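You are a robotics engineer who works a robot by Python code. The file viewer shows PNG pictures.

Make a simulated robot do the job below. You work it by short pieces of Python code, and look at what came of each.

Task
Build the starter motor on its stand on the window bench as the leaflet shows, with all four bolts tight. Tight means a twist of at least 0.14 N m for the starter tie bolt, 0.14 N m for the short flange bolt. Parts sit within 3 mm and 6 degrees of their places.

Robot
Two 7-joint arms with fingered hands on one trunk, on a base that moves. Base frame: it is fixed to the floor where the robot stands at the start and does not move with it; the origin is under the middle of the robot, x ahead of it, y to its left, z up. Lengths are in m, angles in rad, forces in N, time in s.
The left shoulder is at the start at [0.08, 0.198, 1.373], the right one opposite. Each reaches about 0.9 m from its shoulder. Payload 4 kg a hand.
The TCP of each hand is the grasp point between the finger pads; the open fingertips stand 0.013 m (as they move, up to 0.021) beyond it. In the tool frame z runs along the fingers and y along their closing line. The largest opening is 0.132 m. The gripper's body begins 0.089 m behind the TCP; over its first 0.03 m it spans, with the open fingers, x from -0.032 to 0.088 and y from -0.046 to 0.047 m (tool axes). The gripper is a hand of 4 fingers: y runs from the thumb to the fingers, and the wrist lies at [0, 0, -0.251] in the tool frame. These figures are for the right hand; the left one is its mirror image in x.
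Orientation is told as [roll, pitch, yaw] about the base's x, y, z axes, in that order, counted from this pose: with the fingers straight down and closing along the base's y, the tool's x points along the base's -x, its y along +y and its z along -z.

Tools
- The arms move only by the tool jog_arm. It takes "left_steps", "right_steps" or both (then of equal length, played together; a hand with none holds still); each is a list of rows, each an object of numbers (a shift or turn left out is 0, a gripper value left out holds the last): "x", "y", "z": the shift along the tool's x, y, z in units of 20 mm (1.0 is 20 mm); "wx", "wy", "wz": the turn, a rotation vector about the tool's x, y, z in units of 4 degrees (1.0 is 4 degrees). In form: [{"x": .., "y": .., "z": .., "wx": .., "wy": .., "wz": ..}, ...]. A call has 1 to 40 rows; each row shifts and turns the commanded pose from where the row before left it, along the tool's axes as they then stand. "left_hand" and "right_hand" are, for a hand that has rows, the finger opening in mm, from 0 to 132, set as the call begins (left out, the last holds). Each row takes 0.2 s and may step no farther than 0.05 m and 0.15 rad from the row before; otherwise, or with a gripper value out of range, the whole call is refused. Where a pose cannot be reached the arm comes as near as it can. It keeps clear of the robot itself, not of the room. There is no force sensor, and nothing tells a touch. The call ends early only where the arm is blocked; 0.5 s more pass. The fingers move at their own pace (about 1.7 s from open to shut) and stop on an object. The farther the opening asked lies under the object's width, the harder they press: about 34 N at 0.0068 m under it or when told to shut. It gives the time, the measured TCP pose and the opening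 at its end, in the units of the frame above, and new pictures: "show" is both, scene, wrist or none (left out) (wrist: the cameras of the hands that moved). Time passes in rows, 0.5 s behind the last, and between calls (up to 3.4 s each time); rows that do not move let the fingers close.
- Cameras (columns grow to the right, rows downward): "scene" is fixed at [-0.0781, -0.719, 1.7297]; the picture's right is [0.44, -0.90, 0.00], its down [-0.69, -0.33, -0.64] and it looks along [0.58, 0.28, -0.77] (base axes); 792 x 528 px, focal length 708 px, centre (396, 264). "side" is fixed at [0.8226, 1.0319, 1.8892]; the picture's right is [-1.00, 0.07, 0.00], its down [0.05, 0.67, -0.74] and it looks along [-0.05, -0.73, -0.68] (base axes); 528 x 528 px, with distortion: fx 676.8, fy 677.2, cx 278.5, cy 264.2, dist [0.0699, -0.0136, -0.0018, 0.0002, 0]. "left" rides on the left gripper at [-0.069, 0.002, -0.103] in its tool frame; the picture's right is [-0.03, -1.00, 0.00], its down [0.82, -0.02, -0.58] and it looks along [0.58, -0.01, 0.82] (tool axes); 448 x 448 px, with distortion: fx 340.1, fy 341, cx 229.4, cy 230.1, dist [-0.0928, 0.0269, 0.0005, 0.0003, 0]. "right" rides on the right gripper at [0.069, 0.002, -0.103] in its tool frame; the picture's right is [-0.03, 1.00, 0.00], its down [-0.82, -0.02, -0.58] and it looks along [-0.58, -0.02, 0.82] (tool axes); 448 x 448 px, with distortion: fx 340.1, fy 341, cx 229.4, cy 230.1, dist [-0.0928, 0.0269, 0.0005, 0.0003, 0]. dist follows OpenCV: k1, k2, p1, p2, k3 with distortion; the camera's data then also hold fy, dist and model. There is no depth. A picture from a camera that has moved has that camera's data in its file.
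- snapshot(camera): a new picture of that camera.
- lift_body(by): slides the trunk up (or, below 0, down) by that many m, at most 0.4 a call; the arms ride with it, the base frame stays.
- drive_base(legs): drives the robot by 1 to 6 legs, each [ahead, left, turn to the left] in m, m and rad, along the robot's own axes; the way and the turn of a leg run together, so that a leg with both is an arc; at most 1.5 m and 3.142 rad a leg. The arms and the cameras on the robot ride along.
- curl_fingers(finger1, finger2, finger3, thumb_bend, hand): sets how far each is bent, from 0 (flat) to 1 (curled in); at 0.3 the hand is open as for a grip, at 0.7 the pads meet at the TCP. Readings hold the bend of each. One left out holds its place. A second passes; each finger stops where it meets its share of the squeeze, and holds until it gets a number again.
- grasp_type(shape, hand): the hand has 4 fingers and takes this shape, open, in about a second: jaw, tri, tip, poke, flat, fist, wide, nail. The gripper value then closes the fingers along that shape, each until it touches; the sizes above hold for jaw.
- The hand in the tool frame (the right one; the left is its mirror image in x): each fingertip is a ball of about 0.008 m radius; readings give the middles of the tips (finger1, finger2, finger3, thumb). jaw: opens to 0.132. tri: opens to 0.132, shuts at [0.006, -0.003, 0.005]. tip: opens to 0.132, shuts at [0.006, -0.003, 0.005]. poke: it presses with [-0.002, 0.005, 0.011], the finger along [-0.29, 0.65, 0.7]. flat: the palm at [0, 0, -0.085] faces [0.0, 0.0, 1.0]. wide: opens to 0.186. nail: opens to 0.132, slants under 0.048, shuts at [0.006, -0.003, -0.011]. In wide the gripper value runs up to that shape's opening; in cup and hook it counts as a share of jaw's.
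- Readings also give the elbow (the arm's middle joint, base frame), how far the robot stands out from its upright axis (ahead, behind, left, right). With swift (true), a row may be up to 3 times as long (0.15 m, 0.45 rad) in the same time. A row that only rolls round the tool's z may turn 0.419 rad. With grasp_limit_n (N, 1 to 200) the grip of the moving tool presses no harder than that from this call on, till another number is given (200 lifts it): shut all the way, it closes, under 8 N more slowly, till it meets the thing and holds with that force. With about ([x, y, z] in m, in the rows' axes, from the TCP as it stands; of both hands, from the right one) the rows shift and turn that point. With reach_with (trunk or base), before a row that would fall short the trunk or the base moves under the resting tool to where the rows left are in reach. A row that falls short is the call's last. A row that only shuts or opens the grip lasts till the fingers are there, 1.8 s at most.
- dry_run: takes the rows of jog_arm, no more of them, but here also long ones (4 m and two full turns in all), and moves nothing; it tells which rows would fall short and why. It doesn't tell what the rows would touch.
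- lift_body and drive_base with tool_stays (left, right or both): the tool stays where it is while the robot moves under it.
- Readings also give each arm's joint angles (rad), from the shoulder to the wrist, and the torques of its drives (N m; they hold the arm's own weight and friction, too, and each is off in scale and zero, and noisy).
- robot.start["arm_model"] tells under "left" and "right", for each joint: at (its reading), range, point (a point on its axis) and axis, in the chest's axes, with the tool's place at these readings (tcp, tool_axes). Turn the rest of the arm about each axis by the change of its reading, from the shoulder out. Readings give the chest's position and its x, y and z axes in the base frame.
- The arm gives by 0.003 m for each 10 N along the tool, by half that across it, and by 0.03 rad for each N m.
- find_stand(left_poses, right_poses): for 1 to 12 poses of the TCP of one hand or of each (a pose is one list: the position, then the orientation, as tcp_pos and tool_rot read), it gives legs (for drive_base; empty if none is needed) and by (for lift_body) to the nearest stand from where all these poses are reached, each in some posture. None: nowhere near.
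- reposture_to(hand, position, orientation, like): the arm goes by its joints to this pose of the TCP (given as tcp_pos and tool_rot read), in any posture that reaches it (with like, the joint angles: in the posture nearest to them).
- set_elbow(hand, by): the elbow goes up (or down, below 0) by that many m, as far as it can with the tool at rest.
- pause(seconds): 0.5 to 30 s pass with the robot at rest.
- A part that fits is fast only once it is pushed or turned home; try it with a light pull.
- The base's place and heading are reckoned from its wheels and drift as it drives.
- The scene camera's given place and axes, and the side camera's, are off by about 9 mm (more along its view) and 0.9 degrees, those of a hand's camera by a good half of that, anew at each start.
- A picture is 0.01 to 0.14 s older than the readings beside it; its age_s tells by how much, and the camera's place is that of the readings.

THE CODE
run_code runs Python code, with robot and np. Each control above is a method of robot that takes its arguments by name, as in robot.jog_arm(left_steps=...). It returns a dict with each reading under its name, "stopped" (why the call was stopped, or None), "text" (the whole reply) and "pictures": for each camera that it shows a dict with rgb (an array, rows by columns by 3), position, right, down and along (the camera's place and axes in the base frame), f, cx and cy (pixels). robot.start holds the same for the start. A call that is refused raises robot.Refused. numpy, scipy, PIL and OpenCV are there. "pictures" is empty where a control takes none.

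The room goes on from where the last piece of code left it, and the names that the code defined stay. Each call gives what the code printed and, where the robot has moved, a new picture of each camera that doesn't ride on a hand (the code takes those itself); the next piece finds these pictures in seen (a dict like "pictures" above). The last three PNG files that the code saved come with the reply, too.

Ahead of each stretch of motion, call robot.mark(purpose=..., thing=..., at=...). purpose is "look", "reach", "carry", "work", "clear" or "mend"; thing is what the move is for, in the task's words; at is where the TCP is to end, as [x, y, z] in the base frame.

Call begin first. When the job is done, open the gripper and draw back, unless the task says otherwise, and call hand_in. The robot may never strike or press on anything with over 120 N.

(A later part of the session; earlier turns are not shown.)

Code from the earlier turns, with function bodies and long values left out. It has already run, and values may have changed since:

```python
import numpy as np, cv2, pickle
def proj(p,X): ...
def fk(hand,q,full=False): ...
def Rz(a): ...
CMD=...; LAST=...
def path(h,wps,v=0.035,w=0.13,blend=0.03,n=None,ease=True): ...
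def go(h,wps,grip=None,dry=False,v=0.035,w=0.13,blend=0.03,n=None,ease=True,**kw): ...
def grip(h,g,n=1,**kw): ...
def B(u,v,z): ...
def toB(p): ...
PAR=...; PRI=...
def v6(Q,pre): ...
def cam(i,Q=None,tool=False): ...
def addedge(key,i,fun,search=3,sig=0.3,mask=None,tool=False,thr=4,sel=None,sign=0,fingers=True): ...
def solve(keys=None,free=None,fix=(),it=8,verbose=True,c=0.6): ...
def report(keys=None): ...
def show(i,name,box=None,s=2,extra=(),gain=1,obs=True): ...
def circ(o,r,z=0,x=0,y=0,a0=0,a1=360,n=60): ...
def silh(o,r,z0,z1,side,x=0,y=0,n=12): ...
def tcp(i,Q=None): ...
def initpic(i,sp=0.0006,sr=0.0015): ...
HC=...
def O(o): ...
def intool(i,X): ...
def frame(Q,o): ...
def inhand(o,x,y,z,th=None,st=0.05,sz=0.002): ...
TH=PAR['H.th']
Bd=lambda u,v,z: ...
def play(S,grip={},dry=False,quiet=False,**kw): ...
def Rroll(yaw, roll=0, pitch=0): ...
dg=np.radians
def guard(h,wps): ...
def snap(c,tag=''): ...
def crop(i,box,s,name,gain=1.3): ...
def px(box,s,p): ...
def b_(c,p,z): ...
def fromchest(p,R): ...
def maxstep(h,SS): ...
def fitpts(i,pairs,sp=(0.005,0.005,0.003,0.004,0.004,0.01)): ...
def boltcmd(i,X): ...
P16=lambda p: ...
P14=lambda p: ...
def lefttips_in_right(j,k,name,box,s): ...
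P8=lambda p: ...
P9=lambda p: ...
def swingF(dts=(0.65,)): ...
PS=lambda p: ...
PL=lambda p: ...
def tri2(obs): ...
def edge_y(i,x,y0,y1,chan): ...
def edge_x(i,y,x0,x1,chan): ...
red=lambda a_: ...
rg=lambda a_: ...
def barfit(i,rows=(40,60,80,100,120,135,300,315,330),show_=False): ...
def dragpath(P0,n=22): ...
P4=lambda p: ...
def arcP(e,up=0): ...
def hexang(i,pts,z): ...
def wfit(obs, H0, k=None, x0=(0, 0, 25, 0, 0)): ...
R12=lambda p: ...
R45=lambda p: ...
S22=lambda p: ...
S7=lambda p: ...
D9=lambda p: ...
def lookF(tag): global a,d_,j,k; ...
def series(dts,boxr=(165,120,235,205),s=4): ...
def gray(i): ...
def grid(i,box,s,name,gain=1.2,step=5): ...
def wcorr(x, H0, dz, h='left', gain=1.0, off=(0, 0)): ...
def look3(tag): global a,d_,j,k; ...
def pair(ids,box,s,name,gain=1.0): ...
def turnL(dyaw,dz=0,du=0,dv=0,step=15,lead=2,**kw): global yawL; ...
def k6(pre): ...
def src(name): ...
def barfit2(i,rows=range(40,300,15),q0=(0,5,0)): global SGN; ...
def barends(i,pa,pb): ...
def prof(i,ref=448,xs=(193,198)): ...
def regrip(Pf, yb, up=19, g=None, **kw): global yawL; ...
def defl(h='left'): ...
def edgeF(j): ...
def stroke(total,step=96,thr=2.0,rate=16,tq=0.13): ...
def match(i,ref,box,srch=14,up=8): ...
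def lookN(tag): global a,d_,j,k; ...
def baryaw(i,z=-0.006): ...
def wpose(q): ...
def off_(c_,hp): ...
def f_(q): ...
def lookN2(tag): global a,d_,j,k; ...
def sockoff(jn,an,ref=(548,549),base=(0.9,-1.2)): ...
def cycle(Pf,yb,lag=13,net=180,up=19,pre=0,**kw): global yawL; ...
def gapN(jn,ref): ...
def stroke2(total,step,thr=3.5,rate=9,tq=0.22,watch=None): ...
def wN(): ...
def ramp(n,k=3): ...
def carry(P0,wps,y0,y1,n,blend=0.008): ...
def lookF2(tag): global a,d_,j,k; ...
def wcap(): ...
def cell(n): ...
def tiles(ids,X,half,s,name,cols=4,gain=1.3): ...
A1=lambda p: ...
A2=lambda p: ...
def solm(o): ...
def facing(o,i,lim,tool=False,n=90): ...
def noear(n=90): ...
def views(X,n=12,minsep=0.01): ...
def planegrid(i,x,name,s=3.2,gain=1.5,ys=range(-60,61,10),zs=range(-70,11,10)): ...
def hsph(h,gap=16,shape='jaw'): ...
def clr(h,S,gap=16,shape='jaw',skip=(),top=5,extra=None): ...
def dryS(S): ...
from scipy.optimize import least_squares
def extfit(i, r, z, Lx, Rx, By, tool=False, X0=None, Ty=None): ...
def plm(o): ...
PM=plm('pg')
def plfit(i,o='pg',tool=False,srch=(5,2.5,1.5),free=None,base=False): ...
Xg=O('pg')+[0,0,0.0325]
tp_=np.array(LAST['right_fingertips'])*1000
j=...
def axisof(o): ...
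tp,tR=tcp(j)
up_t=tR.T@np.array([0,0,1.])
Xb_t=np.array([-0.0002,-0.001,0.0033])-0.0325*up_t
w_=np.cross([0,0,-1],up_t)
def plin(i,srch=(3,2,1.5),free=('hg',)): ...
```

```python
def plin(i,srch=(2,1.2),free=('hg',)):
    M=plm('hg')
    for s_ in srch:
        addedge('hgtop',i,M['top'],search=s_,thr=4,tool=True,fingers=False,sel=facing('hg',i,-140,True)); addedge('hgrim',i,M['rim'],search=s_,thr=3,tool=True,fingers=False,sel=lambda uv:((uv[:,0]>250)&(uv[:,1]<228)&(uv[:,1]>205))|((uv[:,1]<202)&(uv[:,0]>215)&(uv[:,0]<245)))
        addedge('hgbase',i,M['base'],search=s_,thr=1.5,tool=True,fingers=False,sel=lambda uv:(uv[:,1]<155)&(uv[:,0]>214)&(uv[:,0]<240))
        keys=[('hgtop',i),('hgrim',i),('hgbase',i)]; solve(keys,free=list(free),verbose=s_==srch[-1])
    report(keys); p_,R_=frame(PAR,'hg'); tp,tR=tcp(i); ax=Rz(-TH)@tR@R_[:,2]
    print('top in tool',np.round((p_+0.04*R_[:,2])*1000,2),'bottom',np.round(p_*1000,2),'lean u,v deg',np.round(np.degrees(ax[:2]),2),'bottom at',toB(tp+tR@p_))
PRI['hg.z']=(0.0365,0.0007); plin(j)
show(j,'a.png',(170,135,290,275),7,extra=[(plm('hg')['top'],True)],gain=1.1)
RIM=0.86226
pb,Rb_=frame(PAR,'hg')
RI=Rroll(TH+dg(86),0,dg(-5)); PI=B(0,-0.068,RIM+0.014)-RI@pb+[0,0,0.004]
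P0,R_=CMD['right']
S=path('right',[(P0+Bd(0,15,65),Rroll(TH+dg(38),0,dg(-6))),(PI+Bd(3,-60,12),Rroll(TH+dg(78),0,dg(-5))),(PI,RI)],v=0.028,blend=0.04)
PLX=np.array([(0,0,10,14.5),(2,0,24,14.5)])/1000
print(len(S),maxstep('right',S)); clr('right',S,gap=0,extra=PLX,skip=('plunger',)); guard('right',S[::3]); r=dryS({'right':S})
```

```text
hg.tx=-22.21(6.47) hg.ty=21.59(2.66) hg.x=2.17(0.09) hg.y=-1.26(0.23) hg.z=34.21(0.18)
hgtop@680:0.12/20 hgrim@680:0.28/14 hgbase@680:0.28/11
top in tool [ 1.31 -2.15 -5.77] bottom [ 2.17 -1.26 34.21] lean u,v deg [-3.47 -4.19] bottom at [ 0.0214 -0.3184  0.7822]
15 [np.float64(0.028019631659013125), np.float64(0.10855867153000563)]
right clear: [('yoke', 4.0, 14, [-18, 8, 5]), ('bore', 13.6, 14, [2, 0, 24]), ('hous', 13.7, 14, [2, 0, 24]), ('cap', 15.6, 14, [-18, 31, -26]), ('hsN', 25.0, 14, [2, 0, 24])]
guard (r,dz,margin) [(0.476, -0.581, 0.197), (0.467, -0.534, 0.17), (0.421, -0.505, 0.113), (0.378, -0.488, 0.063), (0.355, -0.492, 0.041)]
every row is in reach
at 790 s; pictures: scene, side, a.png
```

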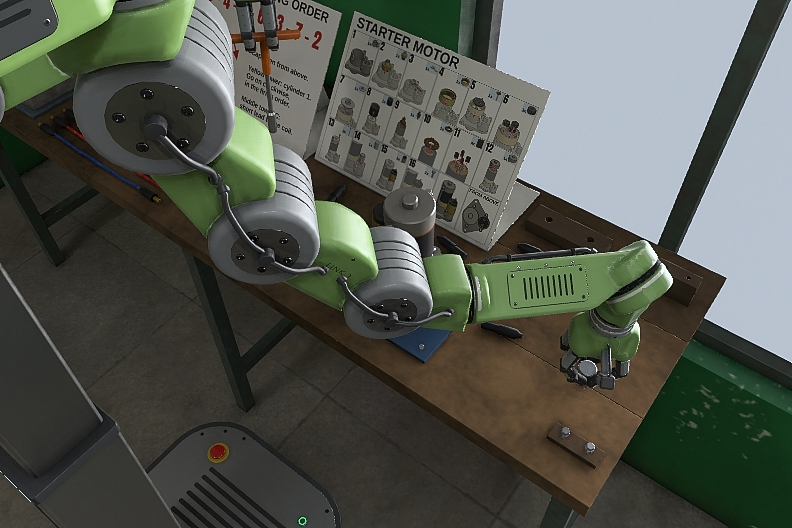

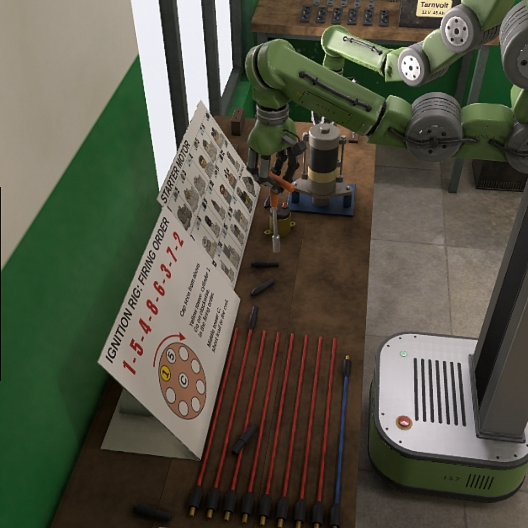

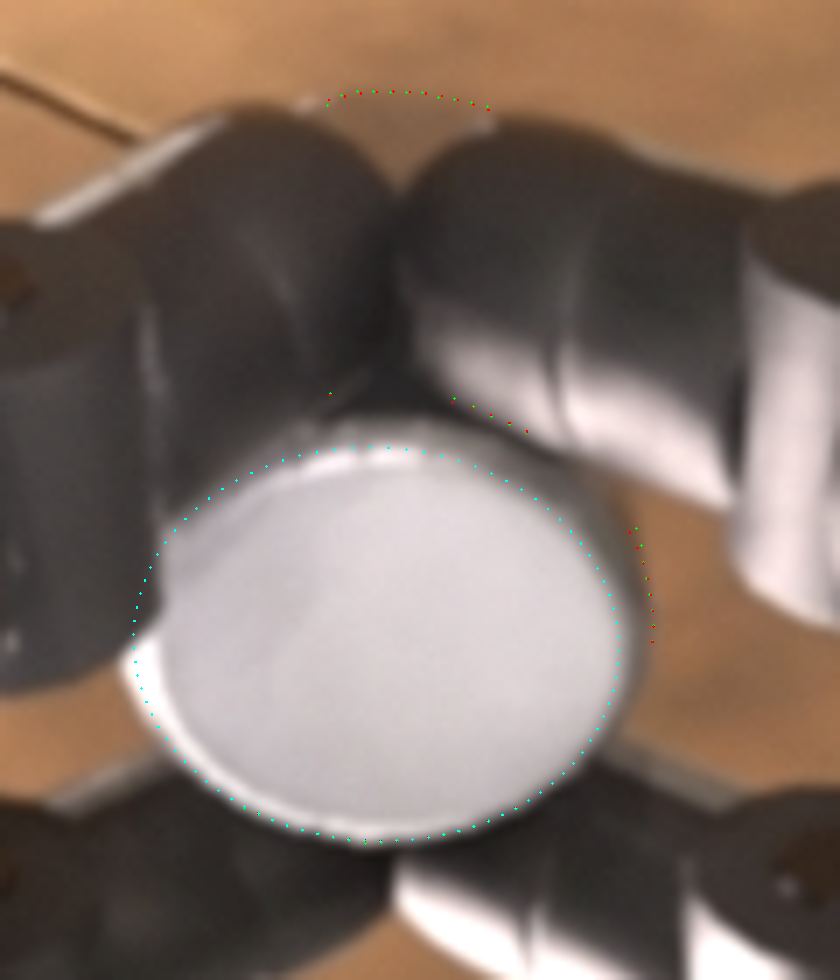

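```python
def plfeat(p_,ax,i):
    ct=cam(i,tool=True); e1=np.cross(ax,[0,1,0]); e1/=np.linalg.norm(e1); e2=np.cross(ax,e1); a_=np.linspace(0,2*np.pi,720)[:,None]
    C=lambda r_,z_:np.array(proj(ct,p_+z_*ax+r_*(np.cos(a_)*e1+np.sin(a_)*e2)))
    f=C(0.0122,0.040); o=C(0.0142,0.038); b=C(0.0142,0.001)
    return np.array([f[:,1].min(),f[:,1].max(),f[:,0].min(),f[:,0].max(),o[:,0].max(),b[:,1].min(),(b[:,0].min()+b[:,0].max())/2])
F0=np.array([487,838,185,648,680,83,405])/7
p00=np.array([-0.00016,-0.0004,0.0036])-0.0325*up_t; f00=plfeat(p00,up_t,678)
def plman(i,F):
    def f_(x):
        ax=up_t+[x[3],x[4],0]; ax/=np.linalg.norm(ax); p_=p00+0.0325*up_t+np.array(x[:3])/1000-0.0325*ax
        return np.r_[((plfeat(p_,ax,i)-f00)-(np.array(F)/7-F0))/np.array([.4,.3,.4,.3,.3,.4,.8]),x[0]/0.7,(x[2]-0.3)/0.7]
    s_=least_squares(f_,np.zeros(5)); x=s_.x; ax=up_t+[x[3],x[4],0]; ax/=np.linalg.norm(ax); p_=p00+0.0325*up_t+np.array(x[:3])/1000-0.0325*ax
    tp,tR=tcp(i); print('shift',np.round(x[:3],2),'axis in tool deg',np.round(np.degrees(ax[:2]),2),'bottom',np.round(p_*1000,2),'res',np.round(s_.fun,1),'lean',np.round(np.degrees((Rz(-TH)@tR@ax)[:2]),2),'at',toB(tp+tR@p_)); return p_,ax
pb,axp=plman(j,[472,843,160,625,655,90,395])
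RI=Rroll(TH+dg(86),0,dg(-4.5)); PI=B(0,-0.072,RIM+0.010)-RI@pb+[0,0,0.004]
S=path('right',[(P0+Bd(0,15,65),Rroll(TH+dg(38),0,dg(-6))),(PI+Bd(3,-60,12),Rroll(TH+dg(78),0,dg(-5))),(PI,RI)],v=0.026,blend=0.04)
clr('right',S,gap=0,extra=PLX,skip=('plunger',))
robot.mark(purpose='carry',thing='plunger',at=(PI-[0,0,0.028]).tolist())
play({'right':S}); j=snap('right','plunger over bore')['id']; initpic(j); a=snap('scene')['id']
print(np.round(np.array(LAST['right_fingertips'])*1000,1).tolist(),LAST['right_joint angles'])
show(j,'a.png',(90,40,370,300),4,extra=[HC[k_] for k_ in ('r3','r4','sF','sN','esF','esN')],gain=1.1); crop(j,(170,135,290,275),7,'b.png',1.1)
```

```text
shift [ 0.43 -1.22 -0.49] axis in tool deg [-4.22 -0.23] bottom [ 2.66 -1.49 35.53] res [ 1.  -1.5 -0.7 -0.4  1.   1.  -0.2  0.6 -1.1] lean [-1.41 -1.81] at [ 0.0212 -0.3187  0.7808]
right clear: [('yoke', 7.3, 15, [-18, 8, 5]), ('bore', 11.0, 15, [2, 0, 24]), ('hous', 15.5, 15, [2, 0, 24]), ('cap', 18.5, 15, [-20, 0, -101]), ('hsN', 23.2, 15, [2, 0, 24])]
right pos [ 0.5884 -0.4814  0.9066] rpy [-0.002 -0.087  1.296] | meas-cmd mm [ 3.5  0.6 -5.3] mrad [ 7.6 -4.2 -2.1] w 0.0015 t 794.1
[[17.8, 5.1, 5.4], [-17.1, 4.5, 3.4], [-17.9, -8.3, 4.4], [18.6, -8.2, 3.7]] [0.227, -0.216, 0.56, 1.508, 0.977, -2.368, -2.384]
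at 794 s; pictures: scene, side, a.png, b.png
```

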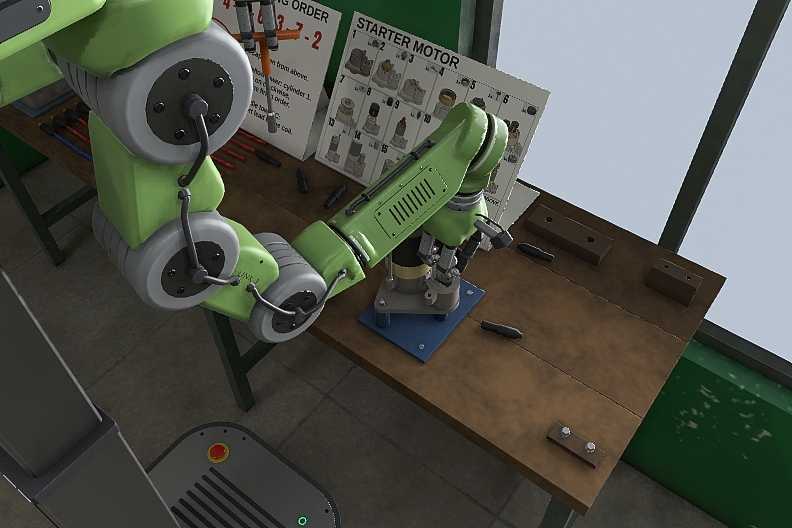

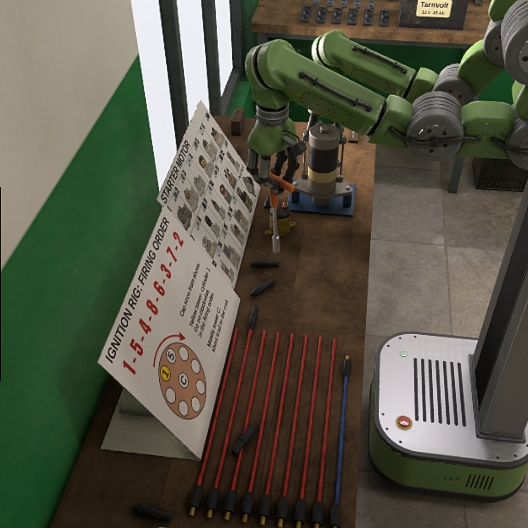

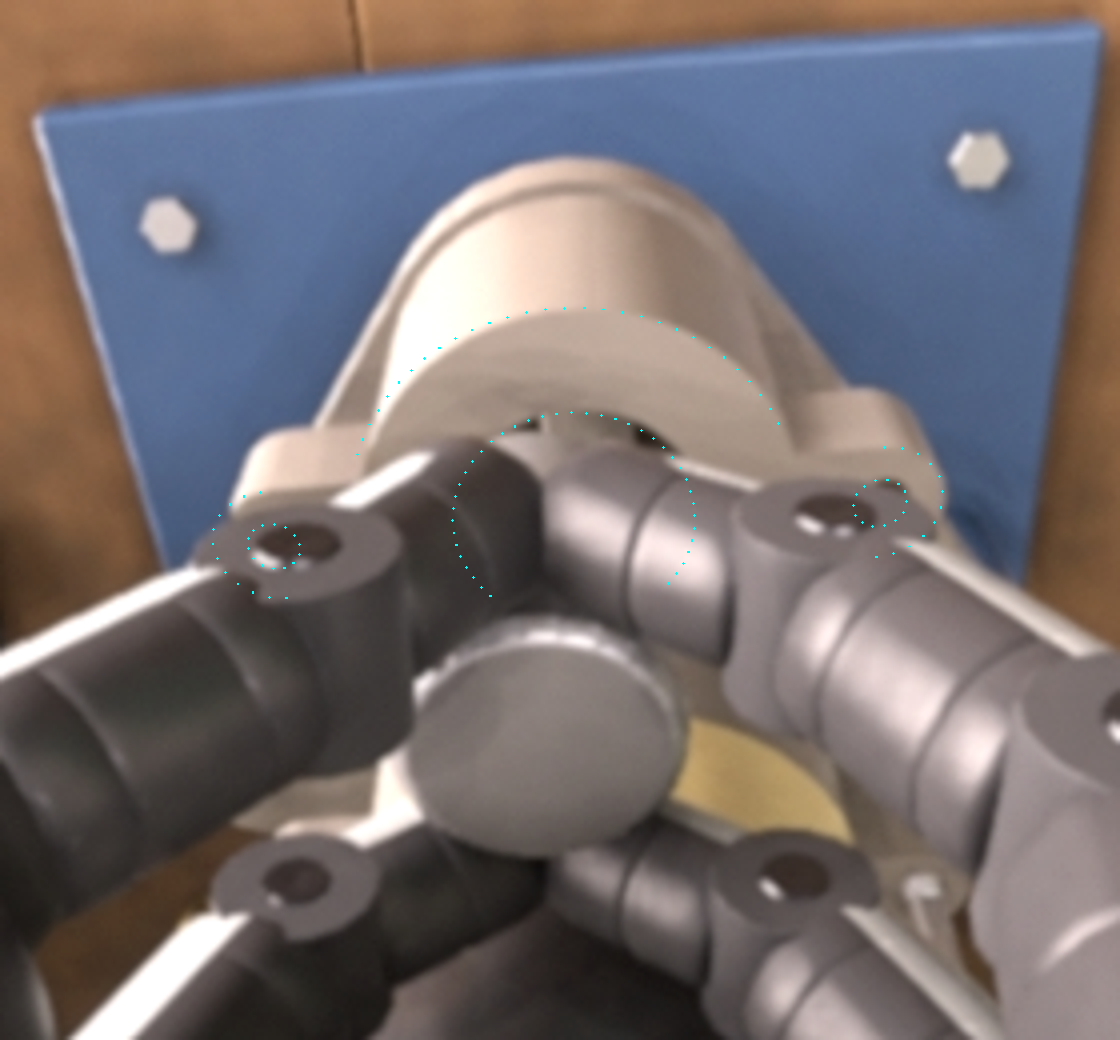

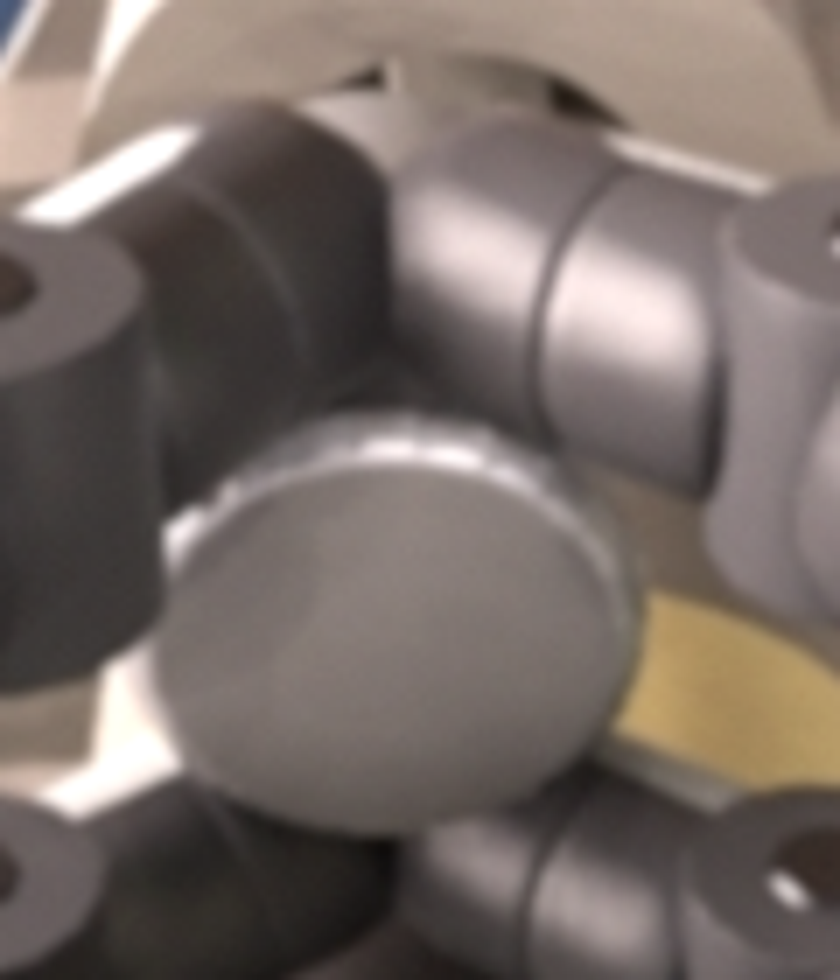

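```python
def armpts(h,q=None):
    q=np.array(LAST[h+'_joint angles']) if q is None else q
    return np.array([toB(fromchest(p,np.eye(3))[0]) for p in fk(h,q,True)[2]])
print(np.round(armpts('right'),3).tolist())
Pa=lambda p:px((90,40),4,p)
sel4=lambda uv:uv[:,1]<150
initpic(j)
for n_,s_ in zip(k6('p%d'%j),[0.003,0.003,0.0012,0.002,0.002,0.008]): PRI[n_]=(0.0,s_)
for s_ in (4,2.5,1.5):
    addedge('r4',j,HC['r4'],search=s_,thr=1.5,fingers=False,sel=lambda uv:uv[:,1]<148); addedge('r3',j,HC['r3'],search=s_,thr=2,fingers=False,sel=lambda uv:(uv[:,1]<152)&((uv[:,0]<224)|(uv[:,0]>249))&(uv[:,0]>218))
    solve([('r4',j),('r3',j)],free=['p%d'%j],verbose=False)
report([('r4',j),('r3',j)]); print(v6(PAR,'p%d'%j)*1000)
show(j,'a.png',(130,95,340,200),7,extra=[HC[k_] for k_ in ('sF','sN','esF','esN','r3')],gain=1.0)
crop(a,(395,215,475,320),10,'b.png',1.6)
print({k_:round(v_*1000,2) for k_,v_ in PAR.items() if k_.startswith('H.')})
```

```text
[[-0.351, -0.011, 1.518], [-0.351, -0.011, 1.418], [-0.386, -0.003, 1.254], [-0.298, -0.023, 1.109], [-0.196, -0.047, 1.101], [-0.002, -0.092, 1.159], [-0.002, -0.086, 1.089]]
r4@681:0.33/11 r3@681:0.27/13
[ 0.473  -1.2186  2.7697  0.4017 -0.3041 -0.4548]
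{'H.x': np.float64(600.9), 'H.y': np.float64(-411.76), 'H.z': np.float64(862.26), 'H.th': np.float64(-203.04), 'H.a': np.float64(47.99), 'H.b': np.float64(36.96), 'H.d': np.float64(-68.0), 'H.fa': np.float64(69.95), 'H.fz': np.float64(-36.18), 'H.pu': np.float64(89.64), 'H.pv0': np.float64(38.38), 'H.pv1': np.float64(-100.92), 'H.pz': np.float64(-96.73), 'H.r1': np.float64(38.06), 'H.r2': np.float64(30.79), 'H.r3': np.float64(27.05), 'H.r4': np.float64(14.63), 'H.re': np.float64(7.5), 'H.rh': np.float64(2.89), 'H.zf': np.float64(-39.95), 'H.rn': np.float64(15.36), 'H.rh2': 3.2}
at 794 s; pictures: a.png, b.png
```

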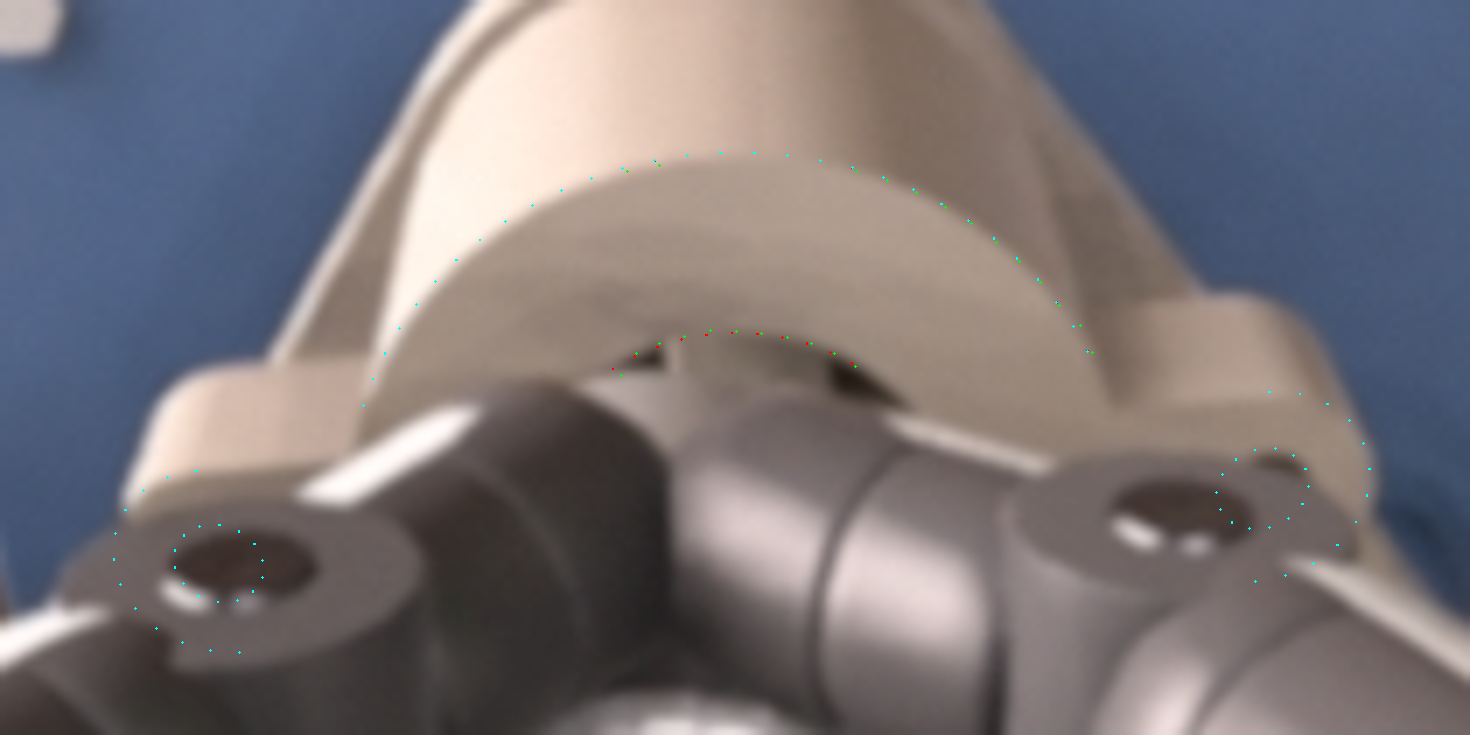

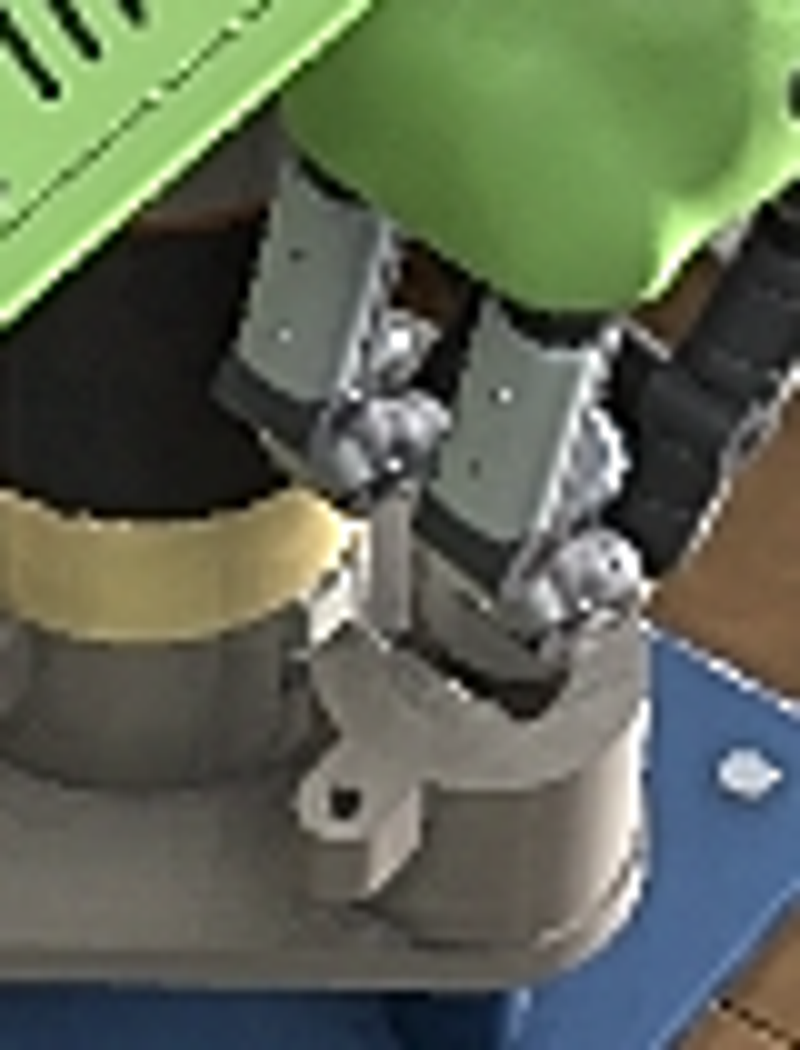

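```python
def plate_edge(Q):
    p_,R_=frame(Q,'H'); return p_+np.c_[np.linspace(-0.08,0.08,30),np.full(30,Q['H.pv1']),np.full(30,Q['H.pz'])]@R_.T
def housefit(j,sel4=None,srch=(2.5,1.5),ears=True):
    for s_ in srch:
        addedge('r4',j,HC['r4'],search=s_,thr=1.5,fingers=False,sel=sel4); addedge('r3',j,HC['r3'],search=s_,thr=1.5,sel=lambda uv:np.abs(uv[:,0]-235)>9)
        keys=[('r4',j),('r3',j)]
        if ears:
            for kk in ('esF','esN','lsF1','lsF-1','lsN1','lsN-1','sF','sN'): addedge(kk,j,HC[kk],search=s_,thr=1.5); keys.append((kk,j))
        solve(keys,free=['p%d'%j],verbose=False)
    report(keys); print('corr',np.round(v6(PAR,'p%d'%j)*1000,2))
Pq=lambda p:px((130,95),7,p)
housefit(j,lambda uv:uv[:,1]<148)
show(j,'a.png',(130,95,340,200),7,extra=[HC[k_] for k_ in ('sF','sN','esF','esN')],gain=1.0)
pb,axp=plman(j,[468,833,155,622,647,92,385])
c_=cam(j); print('far-side hole top edge',b_(c_,Pq((1275,455)),RIM),'ear tips',b_(c_,Pq((1378,478)),RIM),b_(c_,Pq((122,512)),RIM))
```

```text
r4@681:0.34/9 r3@681:0.23/25
corr [ 0.67 -1.63  3.28  0.2  -0.13 -0.32]
shift [ 0.22 -1.54  0.41] axis in tool deg [-3.99  0.49] bottom [ 2.32 -2.22 36.43] res [ 0.1 -0.1  0.2 -1.7  1.8  0.1 -0.3  0.3  0.2] lean [-0.69 -0.96] at [ 0.0049 -0.0724  0.8732]
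far-side hole top edge [-37.5 -70.7 862.3] ear tips [-44.9 -68.4 862.3] [ 43.4 -72.9 862.3]
at 794 s; pictures: a.png
```

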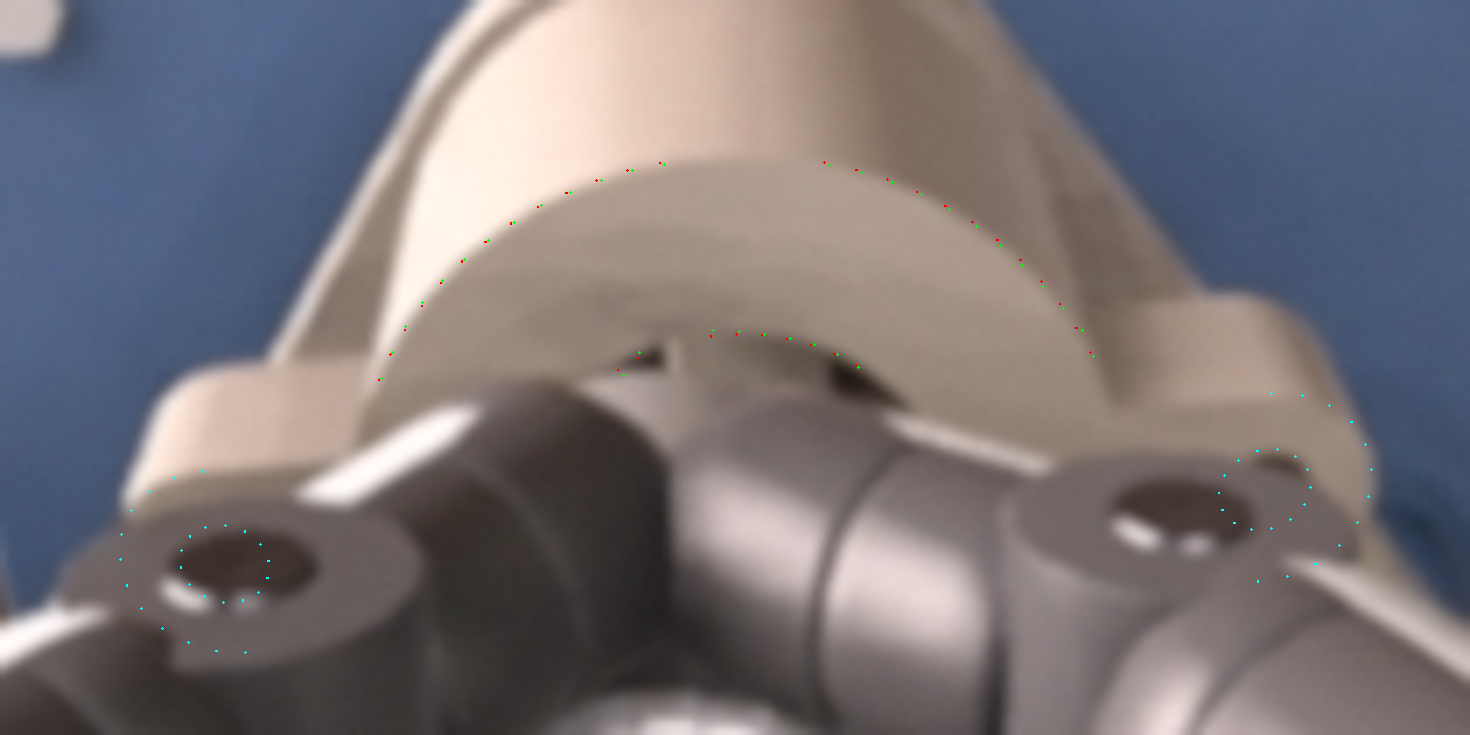

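```python
P0,R_=CMD['right']
go('right',[(P0+Bd(-4.9,4.3,-3),None),(P0+Bd(-4.9,4.3,-7.5),None)],n=4,blend=0.002)
j=snap('right','plunger at rim')['id']; initpic(j); a=snap('scene')['id']
for n_,s_,m_ in zip(k6('p%d'%j),[0.003,0.003,0.0012,0.002,0.002,0.008],[0.0006,-0.0014,0.0028,0,0,0]): PRI[n_]=(m_,s_); PAR[n_]=m_
housefit(j,lambda uv:uv[:,1]<143,srch=(3,2,1.5),ears=False)
show(j,'a.png',(130,95,340,200),7,extra=[HC[k_] for k_ in ('sF','sN','esF','esN','r4')],gain=1.0); crop(j,(170,135,290,275),7,'b.png',1.1); crop(a,(405,245,465,315),14,'c.png',1.6)
tp,tR=tcp(j); print(toB(tp+tR@pb))
```

```text
right pos [ 0.582  -0.4768  0.9006] rpy [-0.002 -0.087  1.298] | meas-cmd mm [ 1.1 -0.  -3.8] mrad [ 7.6 -4.2 -0.1] w 0.0015 t 795.2
r3@683:0.10/25
corr [ 1.38 -1.22  2.54  0.04 -0.12 -0.13]
[-0.0011 -0.0688  0.8656]
at 795 s; pictures: scene, side, a.png, b.png, c.png
```

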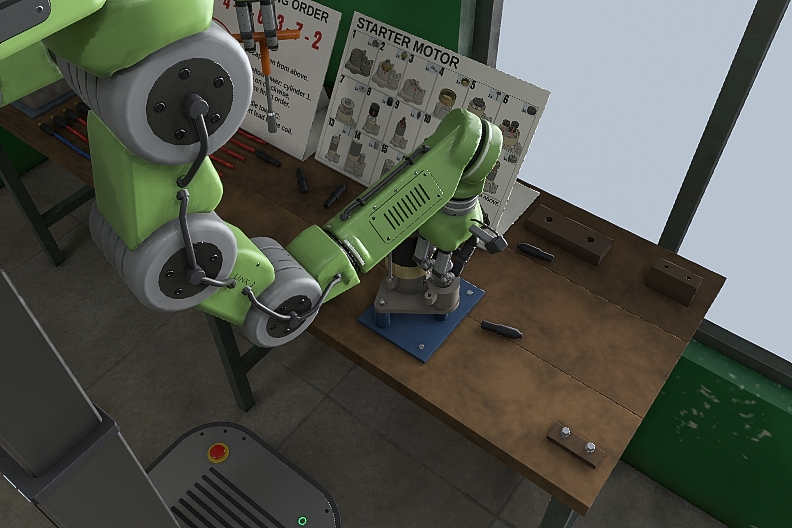

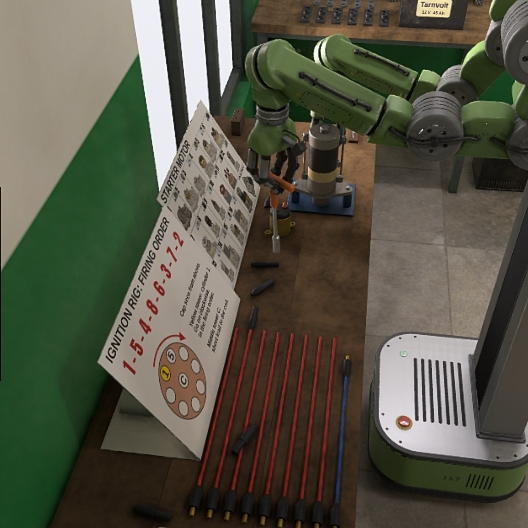

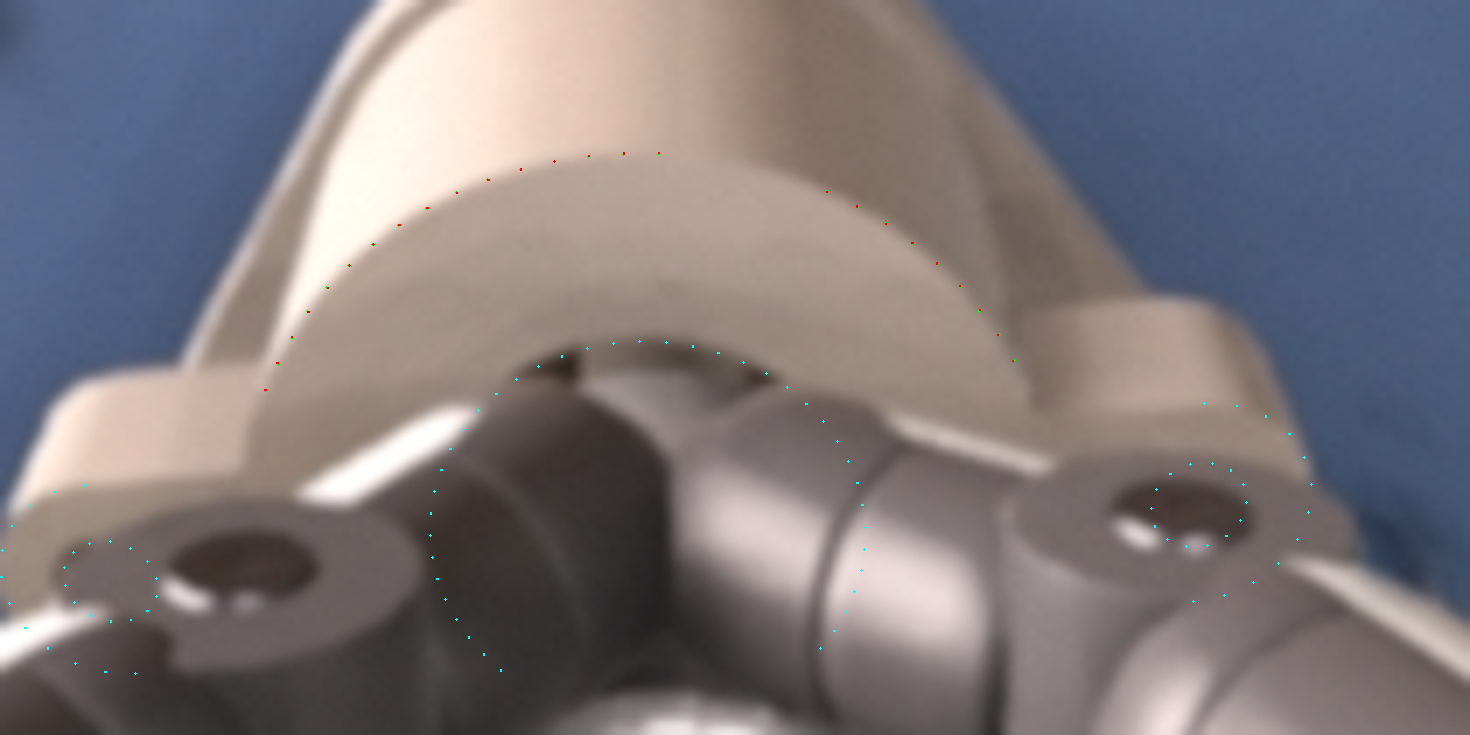

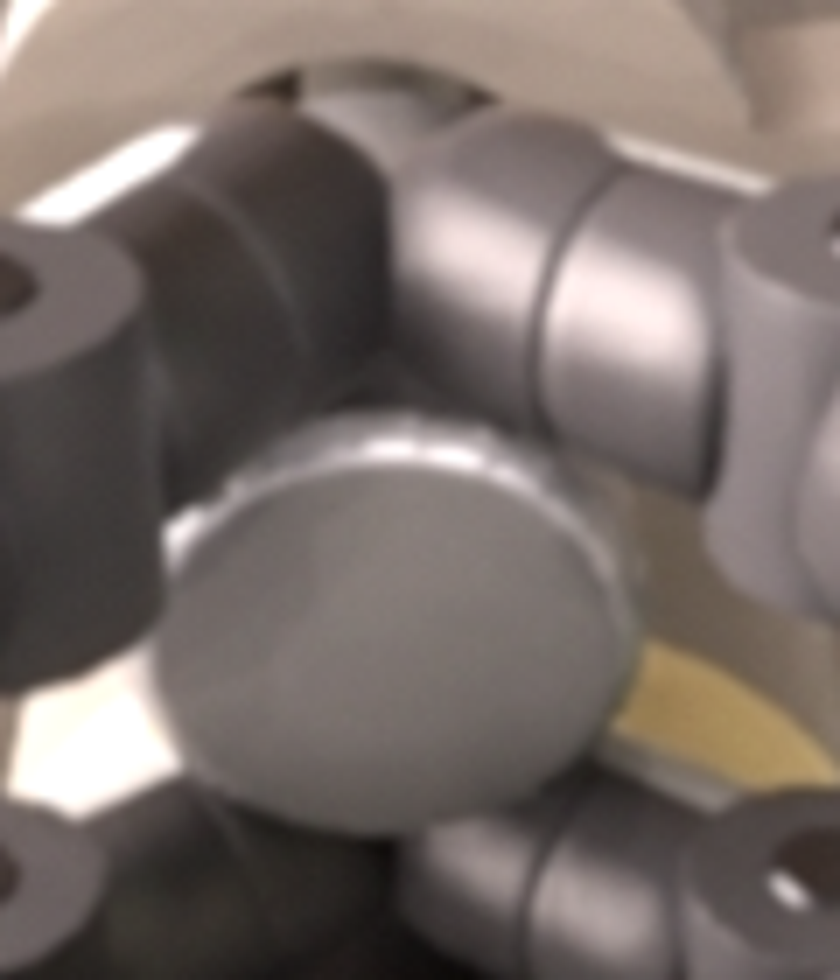

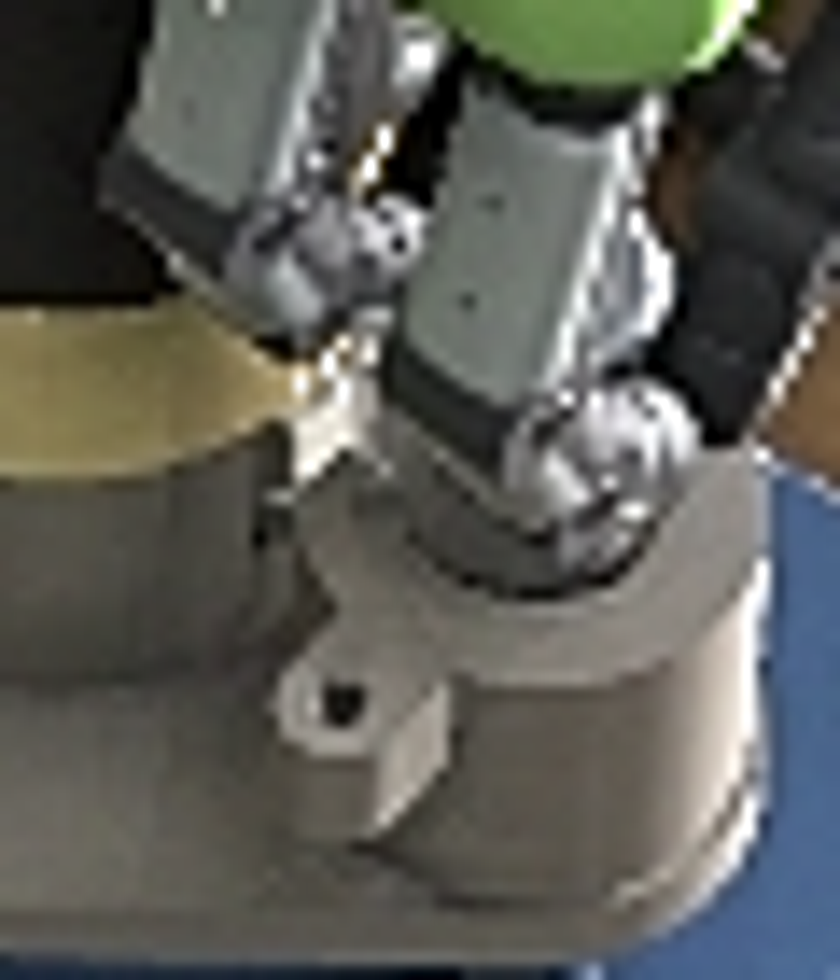

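```python
e1=np.cross(axp,[0,1,0]); e1/=np.linalg.norm(e1); e2=np.cross(axp,e1); a_=np.linspace(0,2*np.pi,120)[:,None]
ring=lambda z_,r_=0.0142:(pb+z_*axp+r_*(np.cos(a_)*e1+np.sin(a_)*e2))
show(j,'a.png',(195,130,255,165),22,extra=[HC['r4'],(ring(0.001),True)],gain=1.3)
c_=cam(j); Pq=lambda p:px((130,95),7,p)
print(toB(c_['position']),b_(c_,Pq((655,372)),RIM+0.0048),b_(c_,Pq((650,339)),RIM))
```

```text
[-0.01   -0.1497  1.002 ] [ -1.9 -82.8 867.1] [ -1.5 -82.7 862.3]
at 795 s; pictures: a.png
```

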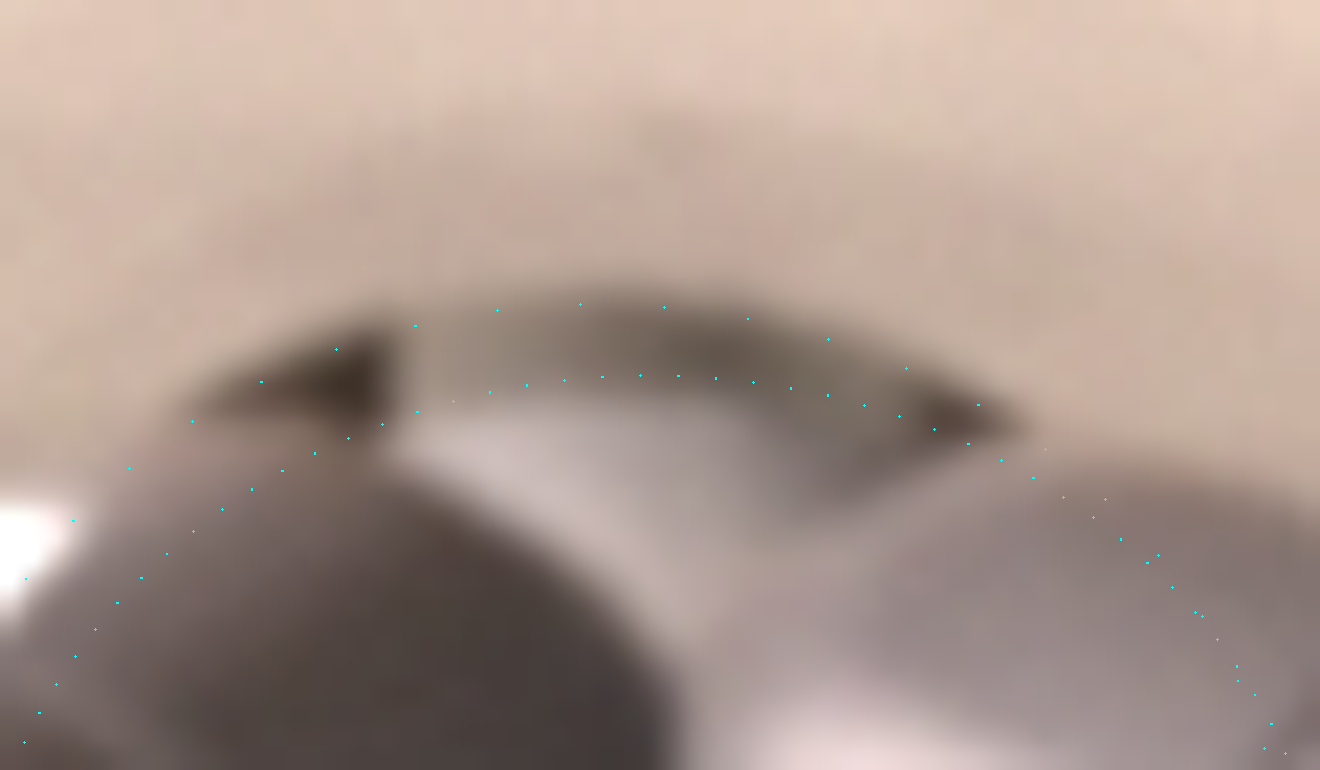

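```python
P0,R_=CMD['right']; T0=np.array(LAST['right_joint torques'])
play({'right':[(P0+Bd(0.8,0.6,z_),R_) for z_ in (-0.5,-2,-4,-6.5,-9)]})
jp=j; j=snap('right','plunger in bore')['id']; initpic(j); a=snap('scene')['id']
for n_,s_,m_ in zip(k6('p%d'%j),[0.003,0.003,0.0012,0.002,0.002,0.008],[0.001,-0.0013,0.0026,0,0,0]): PRI[n_]=(m_,s_); PAR[n_]=m_
housefit(j,lambda uv:uv[:,1]<143,srch=(3,2,1.5),ears=False)
tp,tR=tcp(j); print(toB(tp+tR@pb),np.round(np.array(LAST['right_joint torques'])-T0,2),np.round(np.array(LAST['right_fingertips'])*1000,1).tolist(),match(j,jp,(195,222,262,258),6))
pair([jp,j],(170,115,290,275),6,'b.png',1.1); crop(a,(395,215,475,320),9,'c.png',1.6)
```

```text
right pos [ 0.5839 -0.4752  0.8905] rpy [ 0.002 -0.085  1.296] | meas-cmd mm [ 2.   1.2 -4.9] mrad [ 6.8  0.2 -1.8] w 0.001 t 796.7
r3@685:0.10/21
corr [ 0.5  -1.94  2.19  0.08  0.07 -0.01]
[-0.0008 -0.0681  0.8562] [-0.08  0.13  0.48 -0.21  0.1  -0.06 -0.04] [[18.3, 4.3, 4.2], [-18.5, 3.4, 3.4], [-17.5, -6.8, 4.0], [19.8, -6.2, 3.8]] (-3.125, 0.875, 0.91)
at 797 s; pictures: scene, side, b.png, c.png
```

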